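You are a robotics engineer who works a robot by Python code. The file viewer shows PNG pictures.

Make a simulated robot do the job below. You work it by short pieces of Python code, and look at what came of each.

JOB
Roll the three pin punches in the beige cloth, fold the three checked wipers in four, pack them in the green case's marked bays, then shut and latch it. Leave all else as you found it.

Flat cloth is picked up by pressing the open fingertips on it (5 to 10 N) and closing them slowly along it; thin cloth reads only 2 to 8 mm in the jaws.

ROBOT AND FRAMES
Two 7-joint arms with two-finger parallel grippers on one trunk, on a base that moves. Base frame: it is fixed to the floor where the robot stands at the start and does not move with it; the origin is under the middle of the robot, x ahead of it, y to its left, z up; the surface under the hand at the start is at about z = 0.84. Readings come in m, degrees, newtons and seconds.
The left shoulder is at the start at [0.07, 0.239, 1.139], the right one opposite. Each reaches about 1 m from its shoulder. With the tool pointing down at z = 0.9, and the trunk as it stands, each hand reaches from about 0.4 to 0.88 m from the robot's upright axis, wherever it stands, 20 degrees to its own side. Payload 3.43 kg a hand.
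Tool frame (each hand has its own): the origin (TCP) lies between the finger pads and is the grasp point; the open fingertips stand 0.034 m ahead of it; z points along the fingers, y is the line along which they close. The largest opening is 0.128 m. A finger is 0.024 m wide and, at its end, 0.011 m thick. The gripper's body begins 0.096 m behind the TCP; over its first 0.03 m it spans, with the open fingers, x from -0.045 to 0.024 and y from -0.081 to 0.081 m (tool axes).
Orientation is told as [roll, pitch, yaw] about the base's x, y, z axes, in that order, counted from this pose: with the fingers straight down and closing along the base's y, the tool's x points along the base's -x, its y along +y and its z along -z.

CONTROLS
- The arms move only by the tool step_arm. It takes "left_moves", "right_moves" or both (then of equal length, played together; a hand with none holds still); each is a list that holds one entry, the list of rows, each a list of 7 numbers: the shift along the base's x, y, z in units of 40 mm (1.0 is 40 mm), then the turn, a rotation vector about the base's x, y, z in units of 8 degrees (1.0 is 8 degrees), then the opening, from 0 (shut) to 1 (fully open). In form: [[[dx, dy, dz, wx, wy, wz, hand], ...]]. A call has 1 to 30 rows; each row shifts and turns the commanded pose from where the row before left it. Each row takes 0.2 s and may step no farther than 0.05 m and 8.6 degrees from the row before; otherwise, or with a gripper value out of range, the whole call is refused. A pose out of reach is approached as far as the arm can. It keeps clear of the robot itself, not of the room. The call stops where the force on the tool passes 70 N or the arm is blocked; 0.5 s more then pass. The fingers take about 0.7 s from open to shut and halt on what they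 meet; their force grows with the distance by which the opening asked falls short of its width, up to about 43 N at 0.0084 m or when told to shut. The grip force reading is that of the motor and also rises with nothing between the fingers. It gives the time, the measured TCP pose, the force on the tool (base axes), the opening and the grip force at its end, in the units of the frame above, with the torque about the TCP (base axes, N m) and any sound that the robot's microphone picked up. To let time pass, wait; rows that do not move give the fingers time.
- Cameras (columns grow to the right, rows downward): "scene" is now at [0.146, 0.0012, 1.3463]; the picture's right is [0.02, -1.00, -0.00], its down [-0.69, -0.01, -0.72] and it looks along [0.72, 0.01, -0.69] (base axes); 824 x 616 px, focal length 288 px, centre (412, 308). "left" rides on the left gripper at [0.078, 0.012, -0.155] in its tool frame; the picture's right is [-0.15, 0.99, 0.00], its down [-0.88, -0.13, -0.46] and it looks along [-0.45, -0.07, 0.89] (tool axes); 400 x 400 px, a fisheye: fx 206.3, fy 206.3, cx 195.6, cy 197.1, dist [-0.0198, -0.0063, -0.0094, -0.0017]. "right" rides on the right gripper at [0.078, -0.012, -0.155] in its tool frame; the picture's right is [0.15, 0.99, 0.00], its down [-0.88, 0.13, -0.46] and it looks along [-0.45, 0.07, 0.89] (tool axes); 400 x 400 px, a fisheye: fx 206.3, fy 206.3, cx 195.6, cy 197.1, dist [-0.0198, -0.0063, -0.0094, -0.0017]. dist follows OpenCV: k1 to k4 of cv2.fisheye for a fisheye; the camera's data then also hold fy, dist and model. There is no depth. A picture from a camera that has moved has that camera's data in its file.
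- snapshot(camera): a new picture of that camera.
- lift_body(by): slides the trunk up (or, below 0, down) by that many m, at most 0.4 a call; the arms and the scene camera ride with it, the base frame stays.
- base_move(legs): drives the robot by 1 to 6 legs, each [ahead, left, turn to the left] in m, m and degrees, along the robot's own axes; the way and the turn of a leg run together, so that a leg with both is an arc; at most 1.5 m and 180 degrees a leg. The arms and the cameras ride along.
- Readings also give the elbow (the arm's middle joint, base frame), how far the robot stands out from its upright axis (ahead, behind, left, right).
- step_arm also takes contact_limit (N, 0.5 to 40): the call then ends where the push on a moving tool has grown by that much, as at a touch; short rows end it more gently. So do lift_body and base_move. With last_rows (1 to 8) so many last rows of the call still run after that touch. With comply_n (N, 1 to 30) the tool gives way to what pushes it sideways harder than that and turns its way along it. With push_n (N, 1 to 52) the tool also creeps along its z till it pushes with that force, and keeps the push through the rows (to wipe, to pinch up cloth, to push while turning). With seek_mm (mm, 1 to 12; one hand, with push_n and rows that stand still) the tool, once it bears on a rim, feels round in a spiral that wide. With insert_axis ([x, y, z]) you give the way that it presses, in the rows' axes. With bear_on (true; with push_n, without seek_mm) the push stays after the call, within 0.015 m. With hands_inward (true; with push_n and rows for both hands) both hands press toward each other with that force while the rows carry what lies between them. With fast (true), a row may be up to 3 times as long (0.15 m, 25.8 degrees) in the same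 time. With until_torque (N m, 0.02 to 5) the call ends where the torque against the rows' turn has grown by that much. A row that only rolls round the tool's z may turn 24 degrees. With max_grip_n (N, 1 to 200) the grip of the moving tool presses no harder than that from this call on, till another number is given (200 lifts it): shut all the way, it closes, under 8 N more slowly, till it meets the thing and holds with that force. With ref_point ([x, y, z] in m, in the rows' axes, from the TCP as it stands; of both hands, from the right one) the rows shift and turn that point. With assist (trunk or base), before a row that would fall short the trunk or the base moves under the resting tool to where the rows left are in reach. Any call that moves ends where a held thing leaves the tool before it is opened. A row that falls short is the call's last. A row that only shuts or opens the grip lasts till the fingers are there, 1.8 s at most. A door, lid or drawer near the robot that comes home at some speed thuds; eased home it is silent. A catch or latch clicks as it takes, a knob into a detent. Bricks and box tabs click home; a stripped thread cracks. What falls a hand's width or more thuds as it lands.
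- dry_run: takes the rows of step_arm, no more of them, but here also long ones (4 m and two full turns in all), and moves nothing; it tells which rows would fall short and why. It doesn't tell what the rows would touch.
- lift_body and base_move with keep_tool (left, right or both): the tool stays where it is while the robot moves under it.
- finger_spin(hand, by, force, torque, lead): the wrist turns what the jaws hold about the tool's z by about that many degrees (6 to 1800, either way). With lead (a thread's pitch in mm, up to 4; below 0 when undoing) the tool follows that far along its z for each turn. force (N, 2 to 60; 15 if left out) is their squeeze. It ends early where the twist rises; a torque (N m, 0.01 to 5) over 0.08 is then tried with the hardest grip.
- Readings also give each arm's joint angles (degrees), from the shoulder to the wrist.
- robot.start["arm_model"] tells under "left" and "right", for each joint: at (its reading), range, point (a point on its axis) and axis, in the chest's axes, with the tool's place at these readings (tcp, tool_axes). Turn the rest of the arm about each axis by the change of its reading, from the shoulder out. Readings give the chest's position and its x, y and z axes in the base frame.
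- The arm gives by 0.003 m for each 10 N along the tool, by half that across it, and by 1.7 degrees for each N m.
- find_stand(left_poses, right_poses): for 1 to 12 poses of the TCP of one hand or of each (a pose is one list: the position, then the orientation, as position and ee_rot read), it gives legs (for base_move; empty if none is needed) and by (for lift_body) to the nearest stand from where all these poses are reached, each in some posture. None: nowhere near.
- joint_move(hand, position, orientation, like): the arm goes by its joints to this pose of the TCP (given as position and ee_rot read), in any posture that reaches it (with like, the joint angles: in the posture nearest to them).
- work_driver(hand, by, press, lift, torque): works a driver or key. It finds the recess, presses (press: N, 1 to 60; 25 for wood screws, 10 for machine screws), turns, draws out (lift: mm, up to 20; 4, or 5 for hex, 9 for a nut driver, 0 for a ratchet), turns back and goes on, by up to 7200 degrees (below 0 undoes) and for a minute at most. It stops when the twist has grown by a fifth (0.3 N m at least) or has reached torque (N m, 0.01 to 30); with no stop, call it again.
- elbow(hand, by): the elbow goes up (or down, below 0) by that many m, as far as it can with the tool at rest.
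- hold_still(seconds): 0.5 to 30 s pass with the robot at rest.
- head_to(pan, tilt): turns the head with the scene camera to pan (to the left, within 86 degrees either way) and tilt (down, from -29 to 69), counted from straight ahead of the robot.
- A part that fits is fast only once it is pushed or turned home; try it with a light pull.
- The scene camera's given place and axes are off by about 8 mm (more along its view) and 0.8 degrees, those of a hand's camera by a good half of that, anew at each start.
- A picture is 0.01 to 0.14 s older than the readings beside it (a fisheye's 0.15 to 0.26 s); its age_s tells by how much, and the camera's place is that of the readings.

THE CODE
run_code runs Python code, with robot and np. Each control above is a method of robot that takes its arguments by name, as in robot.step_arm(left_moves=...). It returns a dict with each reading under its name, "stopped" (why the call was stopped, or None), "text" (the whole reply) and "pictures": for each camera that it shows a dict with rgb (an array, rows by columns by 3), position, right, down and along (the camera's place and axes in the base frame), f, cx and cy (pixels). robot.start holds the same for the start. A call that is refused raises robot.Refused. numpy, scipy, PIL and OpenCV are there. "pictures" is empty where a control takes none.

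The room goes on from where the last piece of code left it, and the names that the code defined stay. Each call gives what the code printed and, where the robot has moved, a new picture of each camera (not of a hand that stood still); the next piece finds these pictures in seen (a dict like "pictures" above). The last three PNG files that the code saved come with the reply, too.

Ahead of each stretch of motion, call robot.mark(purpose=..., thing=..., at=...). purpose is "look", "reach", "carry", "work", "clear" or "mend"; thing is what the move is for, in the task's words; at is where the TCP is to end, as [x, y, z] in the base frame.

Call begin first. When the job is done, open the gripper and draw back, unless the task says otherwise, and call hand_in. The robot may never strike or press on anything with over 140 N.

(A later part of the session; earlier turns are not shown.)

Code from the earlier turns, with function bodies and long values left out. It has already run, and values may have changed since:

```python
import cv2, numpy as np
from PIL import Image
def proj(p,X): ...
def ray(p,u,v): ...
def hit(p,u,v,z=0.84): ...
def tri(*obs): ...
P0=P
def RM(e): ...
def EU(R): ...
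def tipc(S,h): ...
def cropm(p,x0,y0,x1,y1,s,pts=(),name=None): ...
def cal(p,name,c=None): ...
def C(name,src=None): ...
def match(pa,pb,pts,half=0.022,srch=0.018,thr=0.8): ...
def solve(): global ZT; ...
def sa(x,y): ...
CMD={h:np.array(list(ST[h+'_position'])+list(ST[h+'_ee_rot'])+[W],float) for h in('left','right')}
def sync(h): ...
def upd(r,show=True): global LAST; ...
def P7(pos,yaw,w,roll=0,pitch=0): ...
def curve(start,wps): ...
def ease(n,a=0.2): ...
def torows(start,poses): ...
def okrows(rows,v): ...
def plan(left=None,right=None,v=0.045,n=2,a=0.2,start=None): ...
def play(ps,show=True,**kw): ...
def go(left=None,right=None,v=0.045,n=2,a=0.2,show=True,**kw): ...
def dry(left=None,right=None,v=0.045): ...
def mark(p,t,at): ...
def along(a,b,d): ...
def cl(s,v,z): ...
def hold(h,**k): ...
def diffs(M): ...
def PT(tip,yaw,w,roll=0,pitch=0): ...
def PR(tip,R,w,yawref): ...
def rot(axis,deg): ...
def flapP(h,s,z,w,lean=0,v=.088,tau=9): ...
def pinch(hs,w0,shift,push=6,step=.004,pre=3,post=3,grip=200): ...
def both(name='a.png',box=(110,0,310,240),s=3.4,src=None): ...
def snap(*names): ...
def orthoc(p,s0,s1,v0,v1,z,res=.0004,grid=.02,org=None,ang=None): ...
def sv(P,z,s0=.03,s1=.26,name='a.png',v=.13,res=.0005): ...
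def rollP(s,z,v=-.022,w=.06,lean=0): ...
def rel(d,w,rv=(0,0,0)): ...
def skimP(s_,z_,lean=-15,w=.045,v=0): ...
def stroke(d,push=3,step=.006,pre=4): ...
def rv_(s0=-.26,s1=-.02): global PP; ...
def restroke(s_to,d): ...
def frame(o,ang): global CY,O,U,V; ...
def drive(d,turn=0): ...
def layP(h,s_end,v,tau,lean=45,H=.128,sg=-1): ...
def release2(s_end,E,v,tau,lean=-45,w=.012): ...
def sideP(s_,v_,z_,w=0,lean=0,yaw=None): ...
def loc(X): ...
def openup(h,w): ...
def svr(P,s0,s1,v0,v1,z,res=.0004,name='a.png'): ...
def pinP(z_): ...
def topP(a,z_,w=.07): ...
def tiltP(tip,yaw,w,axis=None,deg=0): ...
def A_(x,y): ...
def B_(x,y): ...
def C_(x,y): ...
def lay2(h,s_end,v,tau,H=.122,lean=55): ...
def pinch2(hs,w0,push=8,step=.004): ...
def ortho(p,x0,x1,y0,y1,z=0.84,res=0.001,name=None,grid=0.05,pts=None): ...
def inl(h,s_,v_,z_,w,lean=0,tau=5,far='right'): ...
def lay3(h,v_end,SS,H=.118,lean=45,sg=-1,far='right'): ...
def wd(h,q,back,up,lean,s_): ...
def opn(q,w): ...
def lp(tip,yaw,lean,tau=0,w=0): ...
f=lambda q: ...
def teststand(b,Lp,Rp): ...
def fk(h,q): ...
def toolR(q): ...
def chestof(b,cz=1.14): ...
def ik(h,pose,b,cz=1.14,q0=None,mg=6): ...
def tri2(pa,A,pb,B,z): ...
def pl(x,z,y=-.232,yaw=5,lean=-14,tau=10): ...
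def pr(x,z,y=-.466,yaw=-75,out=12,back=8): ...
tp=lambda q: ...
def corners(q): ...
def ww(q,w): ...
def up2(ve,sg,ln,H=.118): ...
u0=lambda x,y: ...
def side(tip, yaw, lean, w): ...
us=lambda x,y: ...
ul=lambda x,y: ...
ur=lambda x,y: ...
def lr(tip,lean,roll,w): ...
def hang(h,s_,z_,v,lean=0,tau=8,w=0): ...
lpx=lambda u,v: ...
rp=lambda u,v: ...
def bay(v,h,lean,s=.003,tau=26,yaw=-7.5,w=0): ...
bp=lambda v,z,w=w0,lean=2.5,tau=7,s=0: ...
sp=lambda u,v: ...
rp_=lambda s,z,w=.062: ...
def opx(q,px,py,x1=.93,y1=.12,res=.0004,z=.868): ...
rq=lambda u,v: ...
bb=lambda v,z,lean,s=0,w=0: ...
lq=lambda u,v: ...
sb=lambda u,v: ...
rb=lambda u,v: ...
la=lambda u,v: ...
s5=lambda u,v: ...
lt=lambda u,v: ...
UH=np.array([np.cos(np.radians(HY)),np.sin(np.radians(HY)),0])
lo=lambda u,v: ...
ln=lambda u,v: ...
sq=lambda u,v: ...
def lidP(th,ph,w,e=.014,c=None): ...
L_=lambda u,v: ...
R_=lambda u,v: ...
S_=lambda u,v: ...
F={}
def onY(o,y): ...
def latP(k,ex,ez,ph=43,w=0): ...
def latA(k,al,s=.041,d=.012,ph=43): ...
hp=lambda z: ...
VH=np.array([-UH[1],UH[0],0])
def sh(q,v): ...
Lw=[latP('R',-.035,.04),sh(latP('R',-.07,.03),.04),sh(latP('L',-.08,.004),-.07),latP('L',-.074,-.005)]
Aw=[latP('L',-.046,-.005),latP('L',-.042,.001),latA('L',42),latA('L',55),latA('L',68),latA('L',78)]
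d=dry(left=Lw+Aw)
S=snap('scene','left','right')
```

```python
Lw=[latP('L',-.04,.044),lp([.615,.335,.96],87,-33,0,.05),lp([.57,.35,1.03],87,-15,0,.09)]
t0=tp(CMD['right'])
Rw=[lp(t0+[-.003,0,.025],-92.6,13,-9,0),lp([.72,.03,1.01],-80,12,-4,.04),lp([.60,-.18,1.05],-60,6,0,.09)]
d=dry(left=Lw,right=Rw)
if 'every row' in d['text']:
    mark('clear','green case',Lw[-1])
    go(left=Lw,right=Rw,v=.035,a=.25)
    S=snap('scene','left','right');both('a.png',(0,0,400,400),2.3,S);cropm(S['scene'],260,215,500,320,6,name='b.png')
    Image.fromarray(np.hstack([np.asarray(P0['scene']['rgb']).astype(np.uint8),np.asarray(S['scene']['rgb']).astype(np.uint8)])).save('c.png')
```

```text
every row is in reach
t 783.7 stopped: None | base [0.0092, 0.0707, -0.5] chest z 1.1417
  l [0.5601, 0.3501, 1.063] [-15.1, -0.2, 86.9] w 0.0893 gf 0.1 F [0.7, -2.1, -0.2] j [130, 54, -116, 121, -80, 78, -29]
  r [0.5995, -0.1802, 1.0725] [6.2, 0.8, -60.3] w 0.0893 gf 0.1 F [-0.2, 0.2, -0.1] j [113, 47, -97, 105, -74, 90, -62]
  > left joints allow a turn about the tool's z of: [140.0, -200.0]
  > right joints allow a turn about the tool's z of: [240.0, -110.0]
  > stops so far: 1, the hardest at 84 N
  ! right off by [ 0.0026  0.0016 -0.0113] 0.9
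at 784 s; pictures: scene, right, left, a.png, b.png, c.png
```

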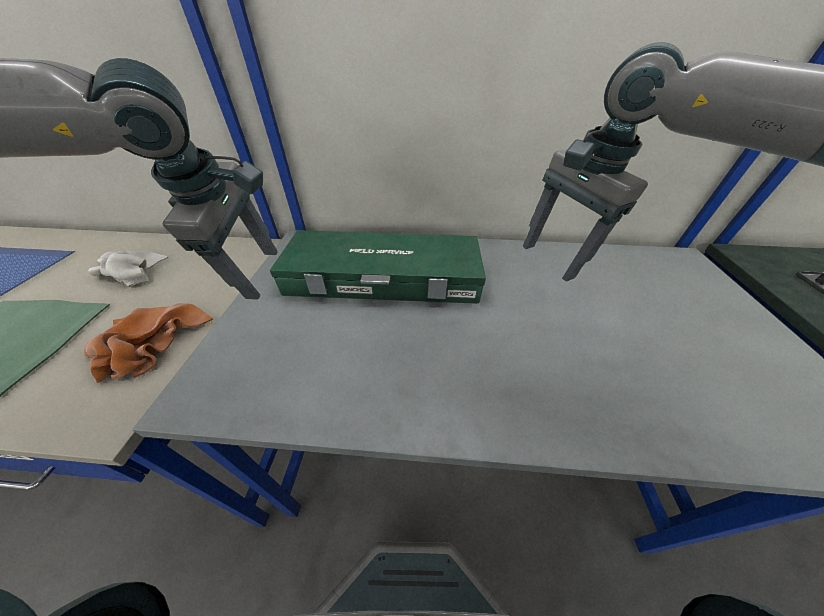

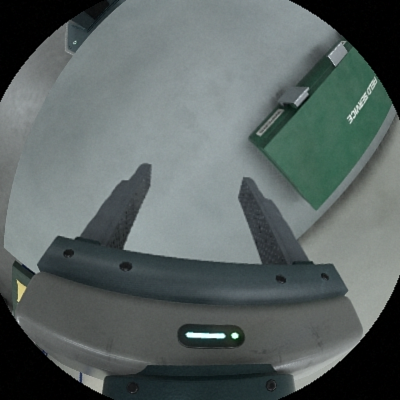

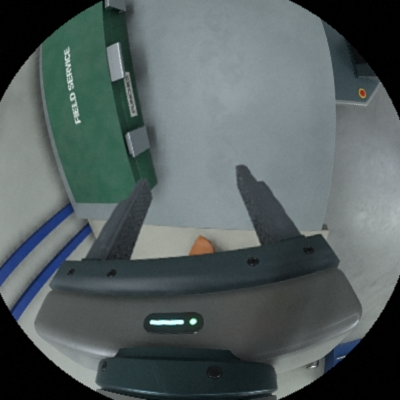

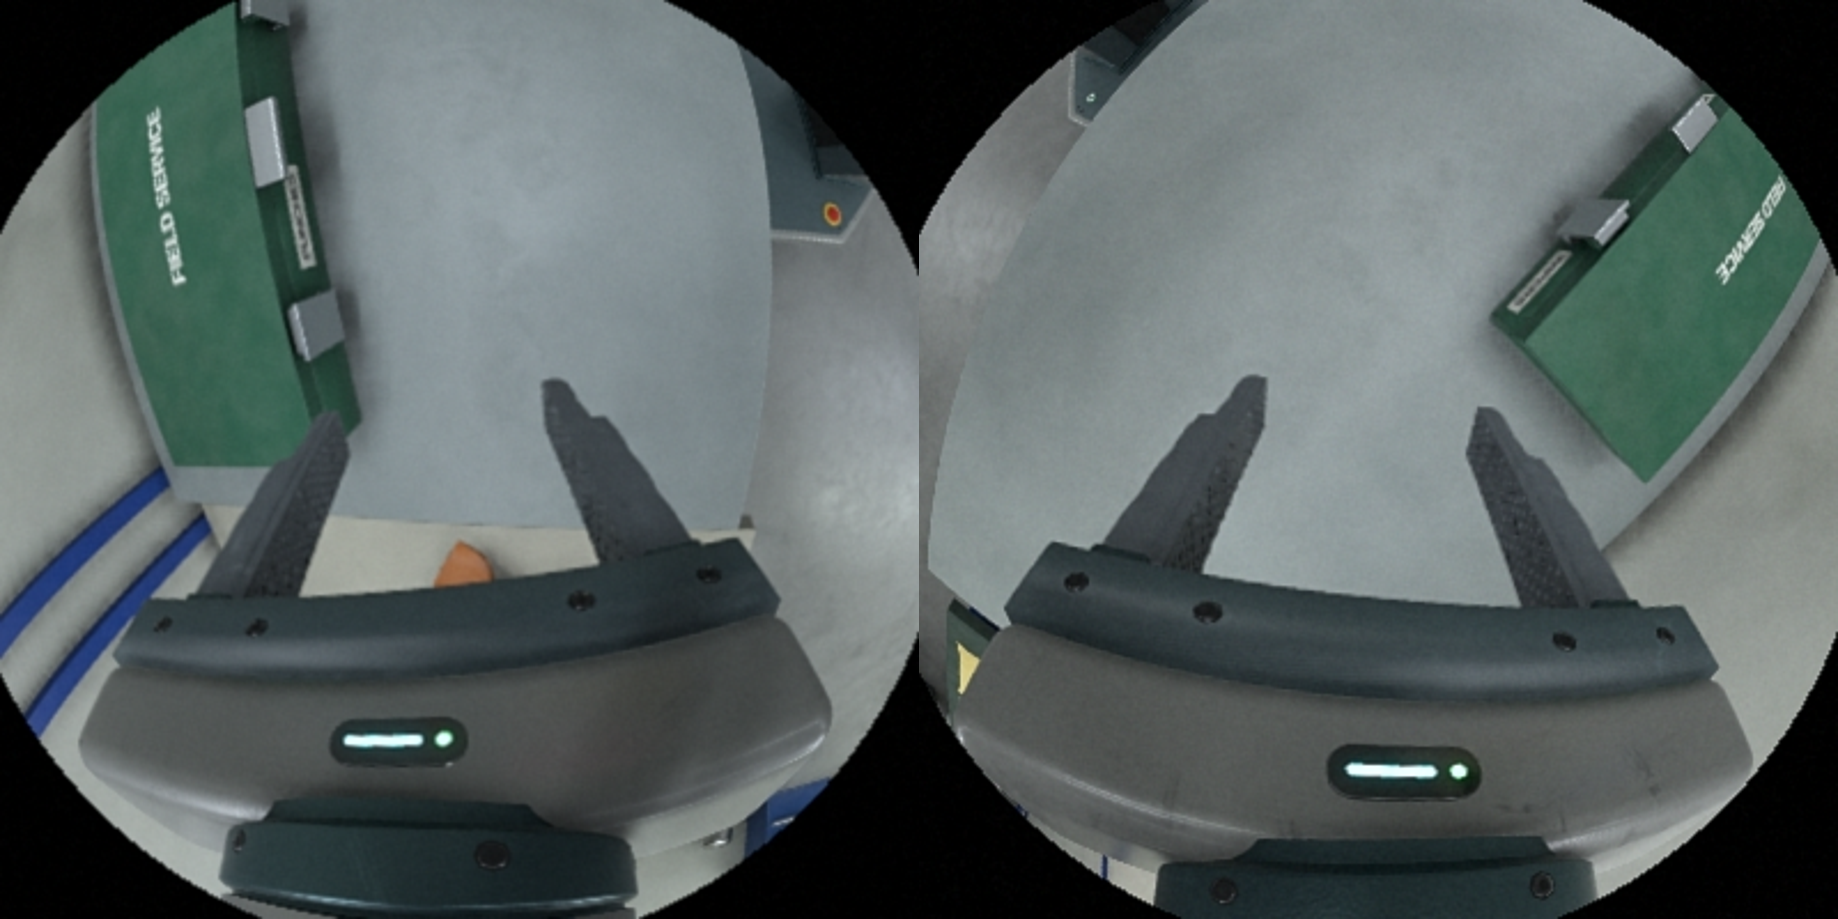

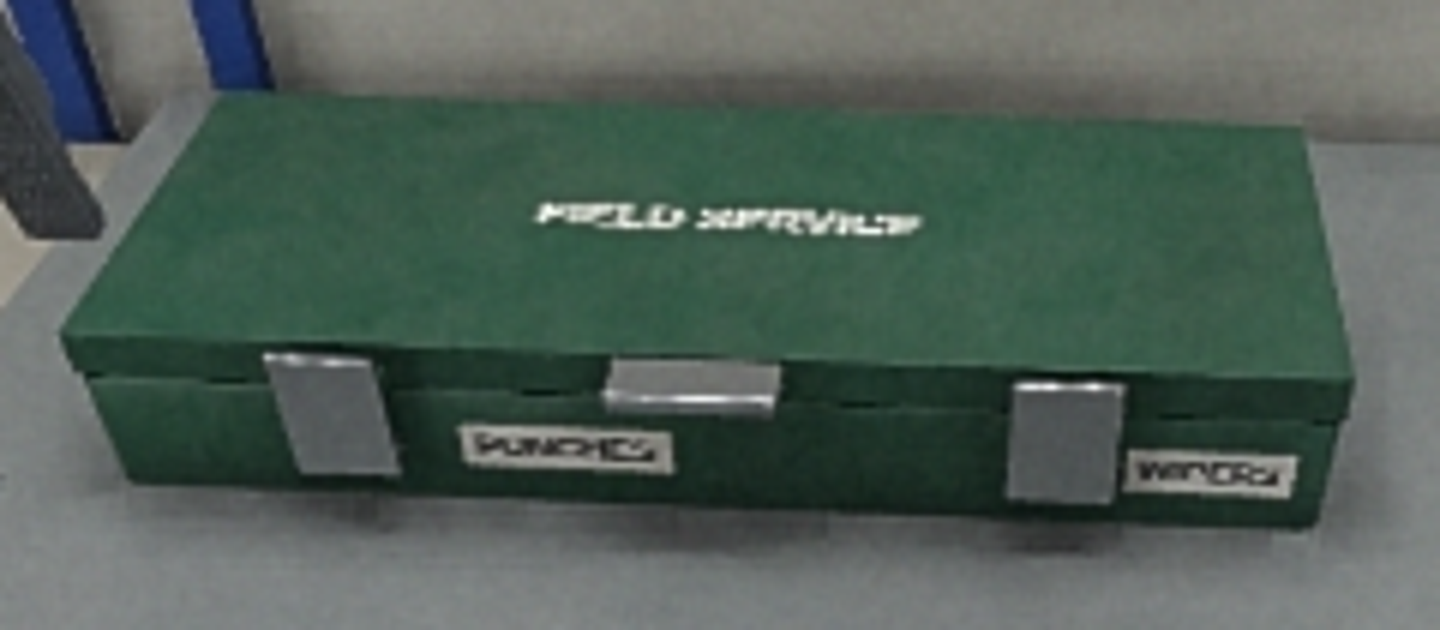

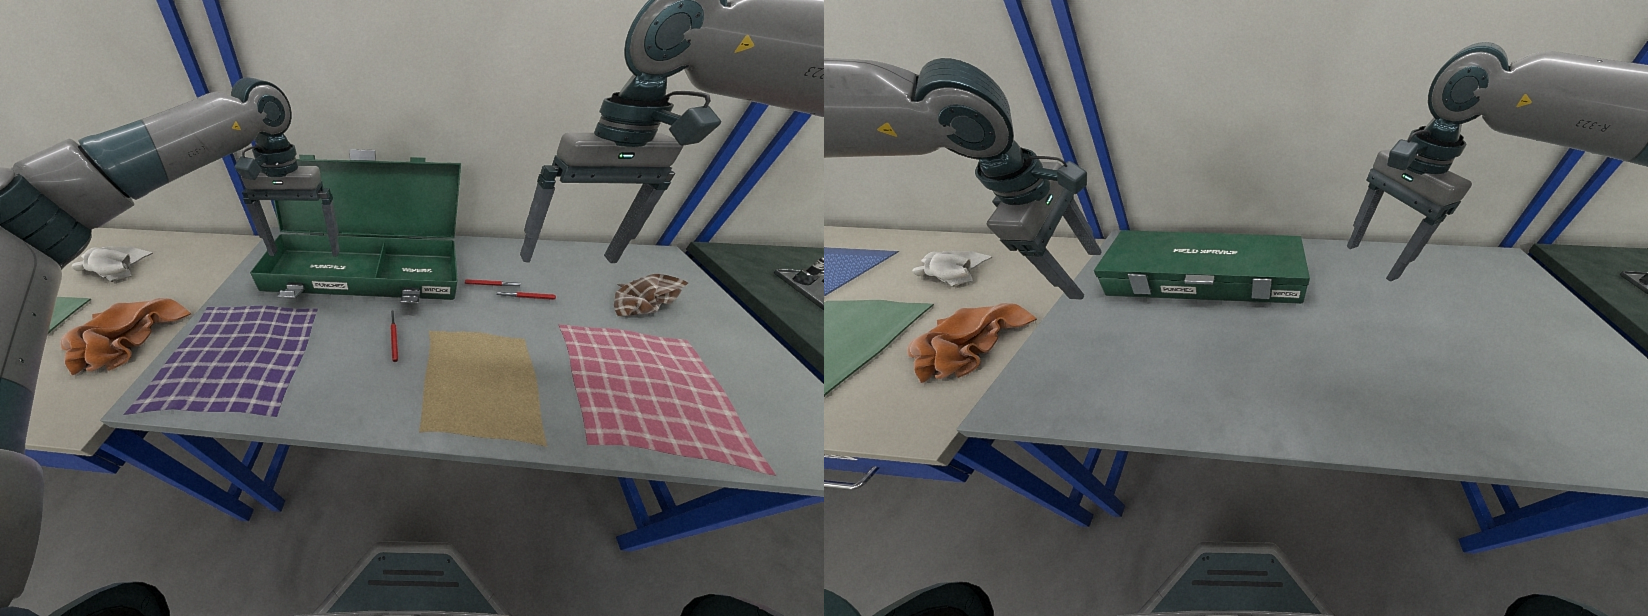

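Request:
hand_in()

```text
Handed in.
```

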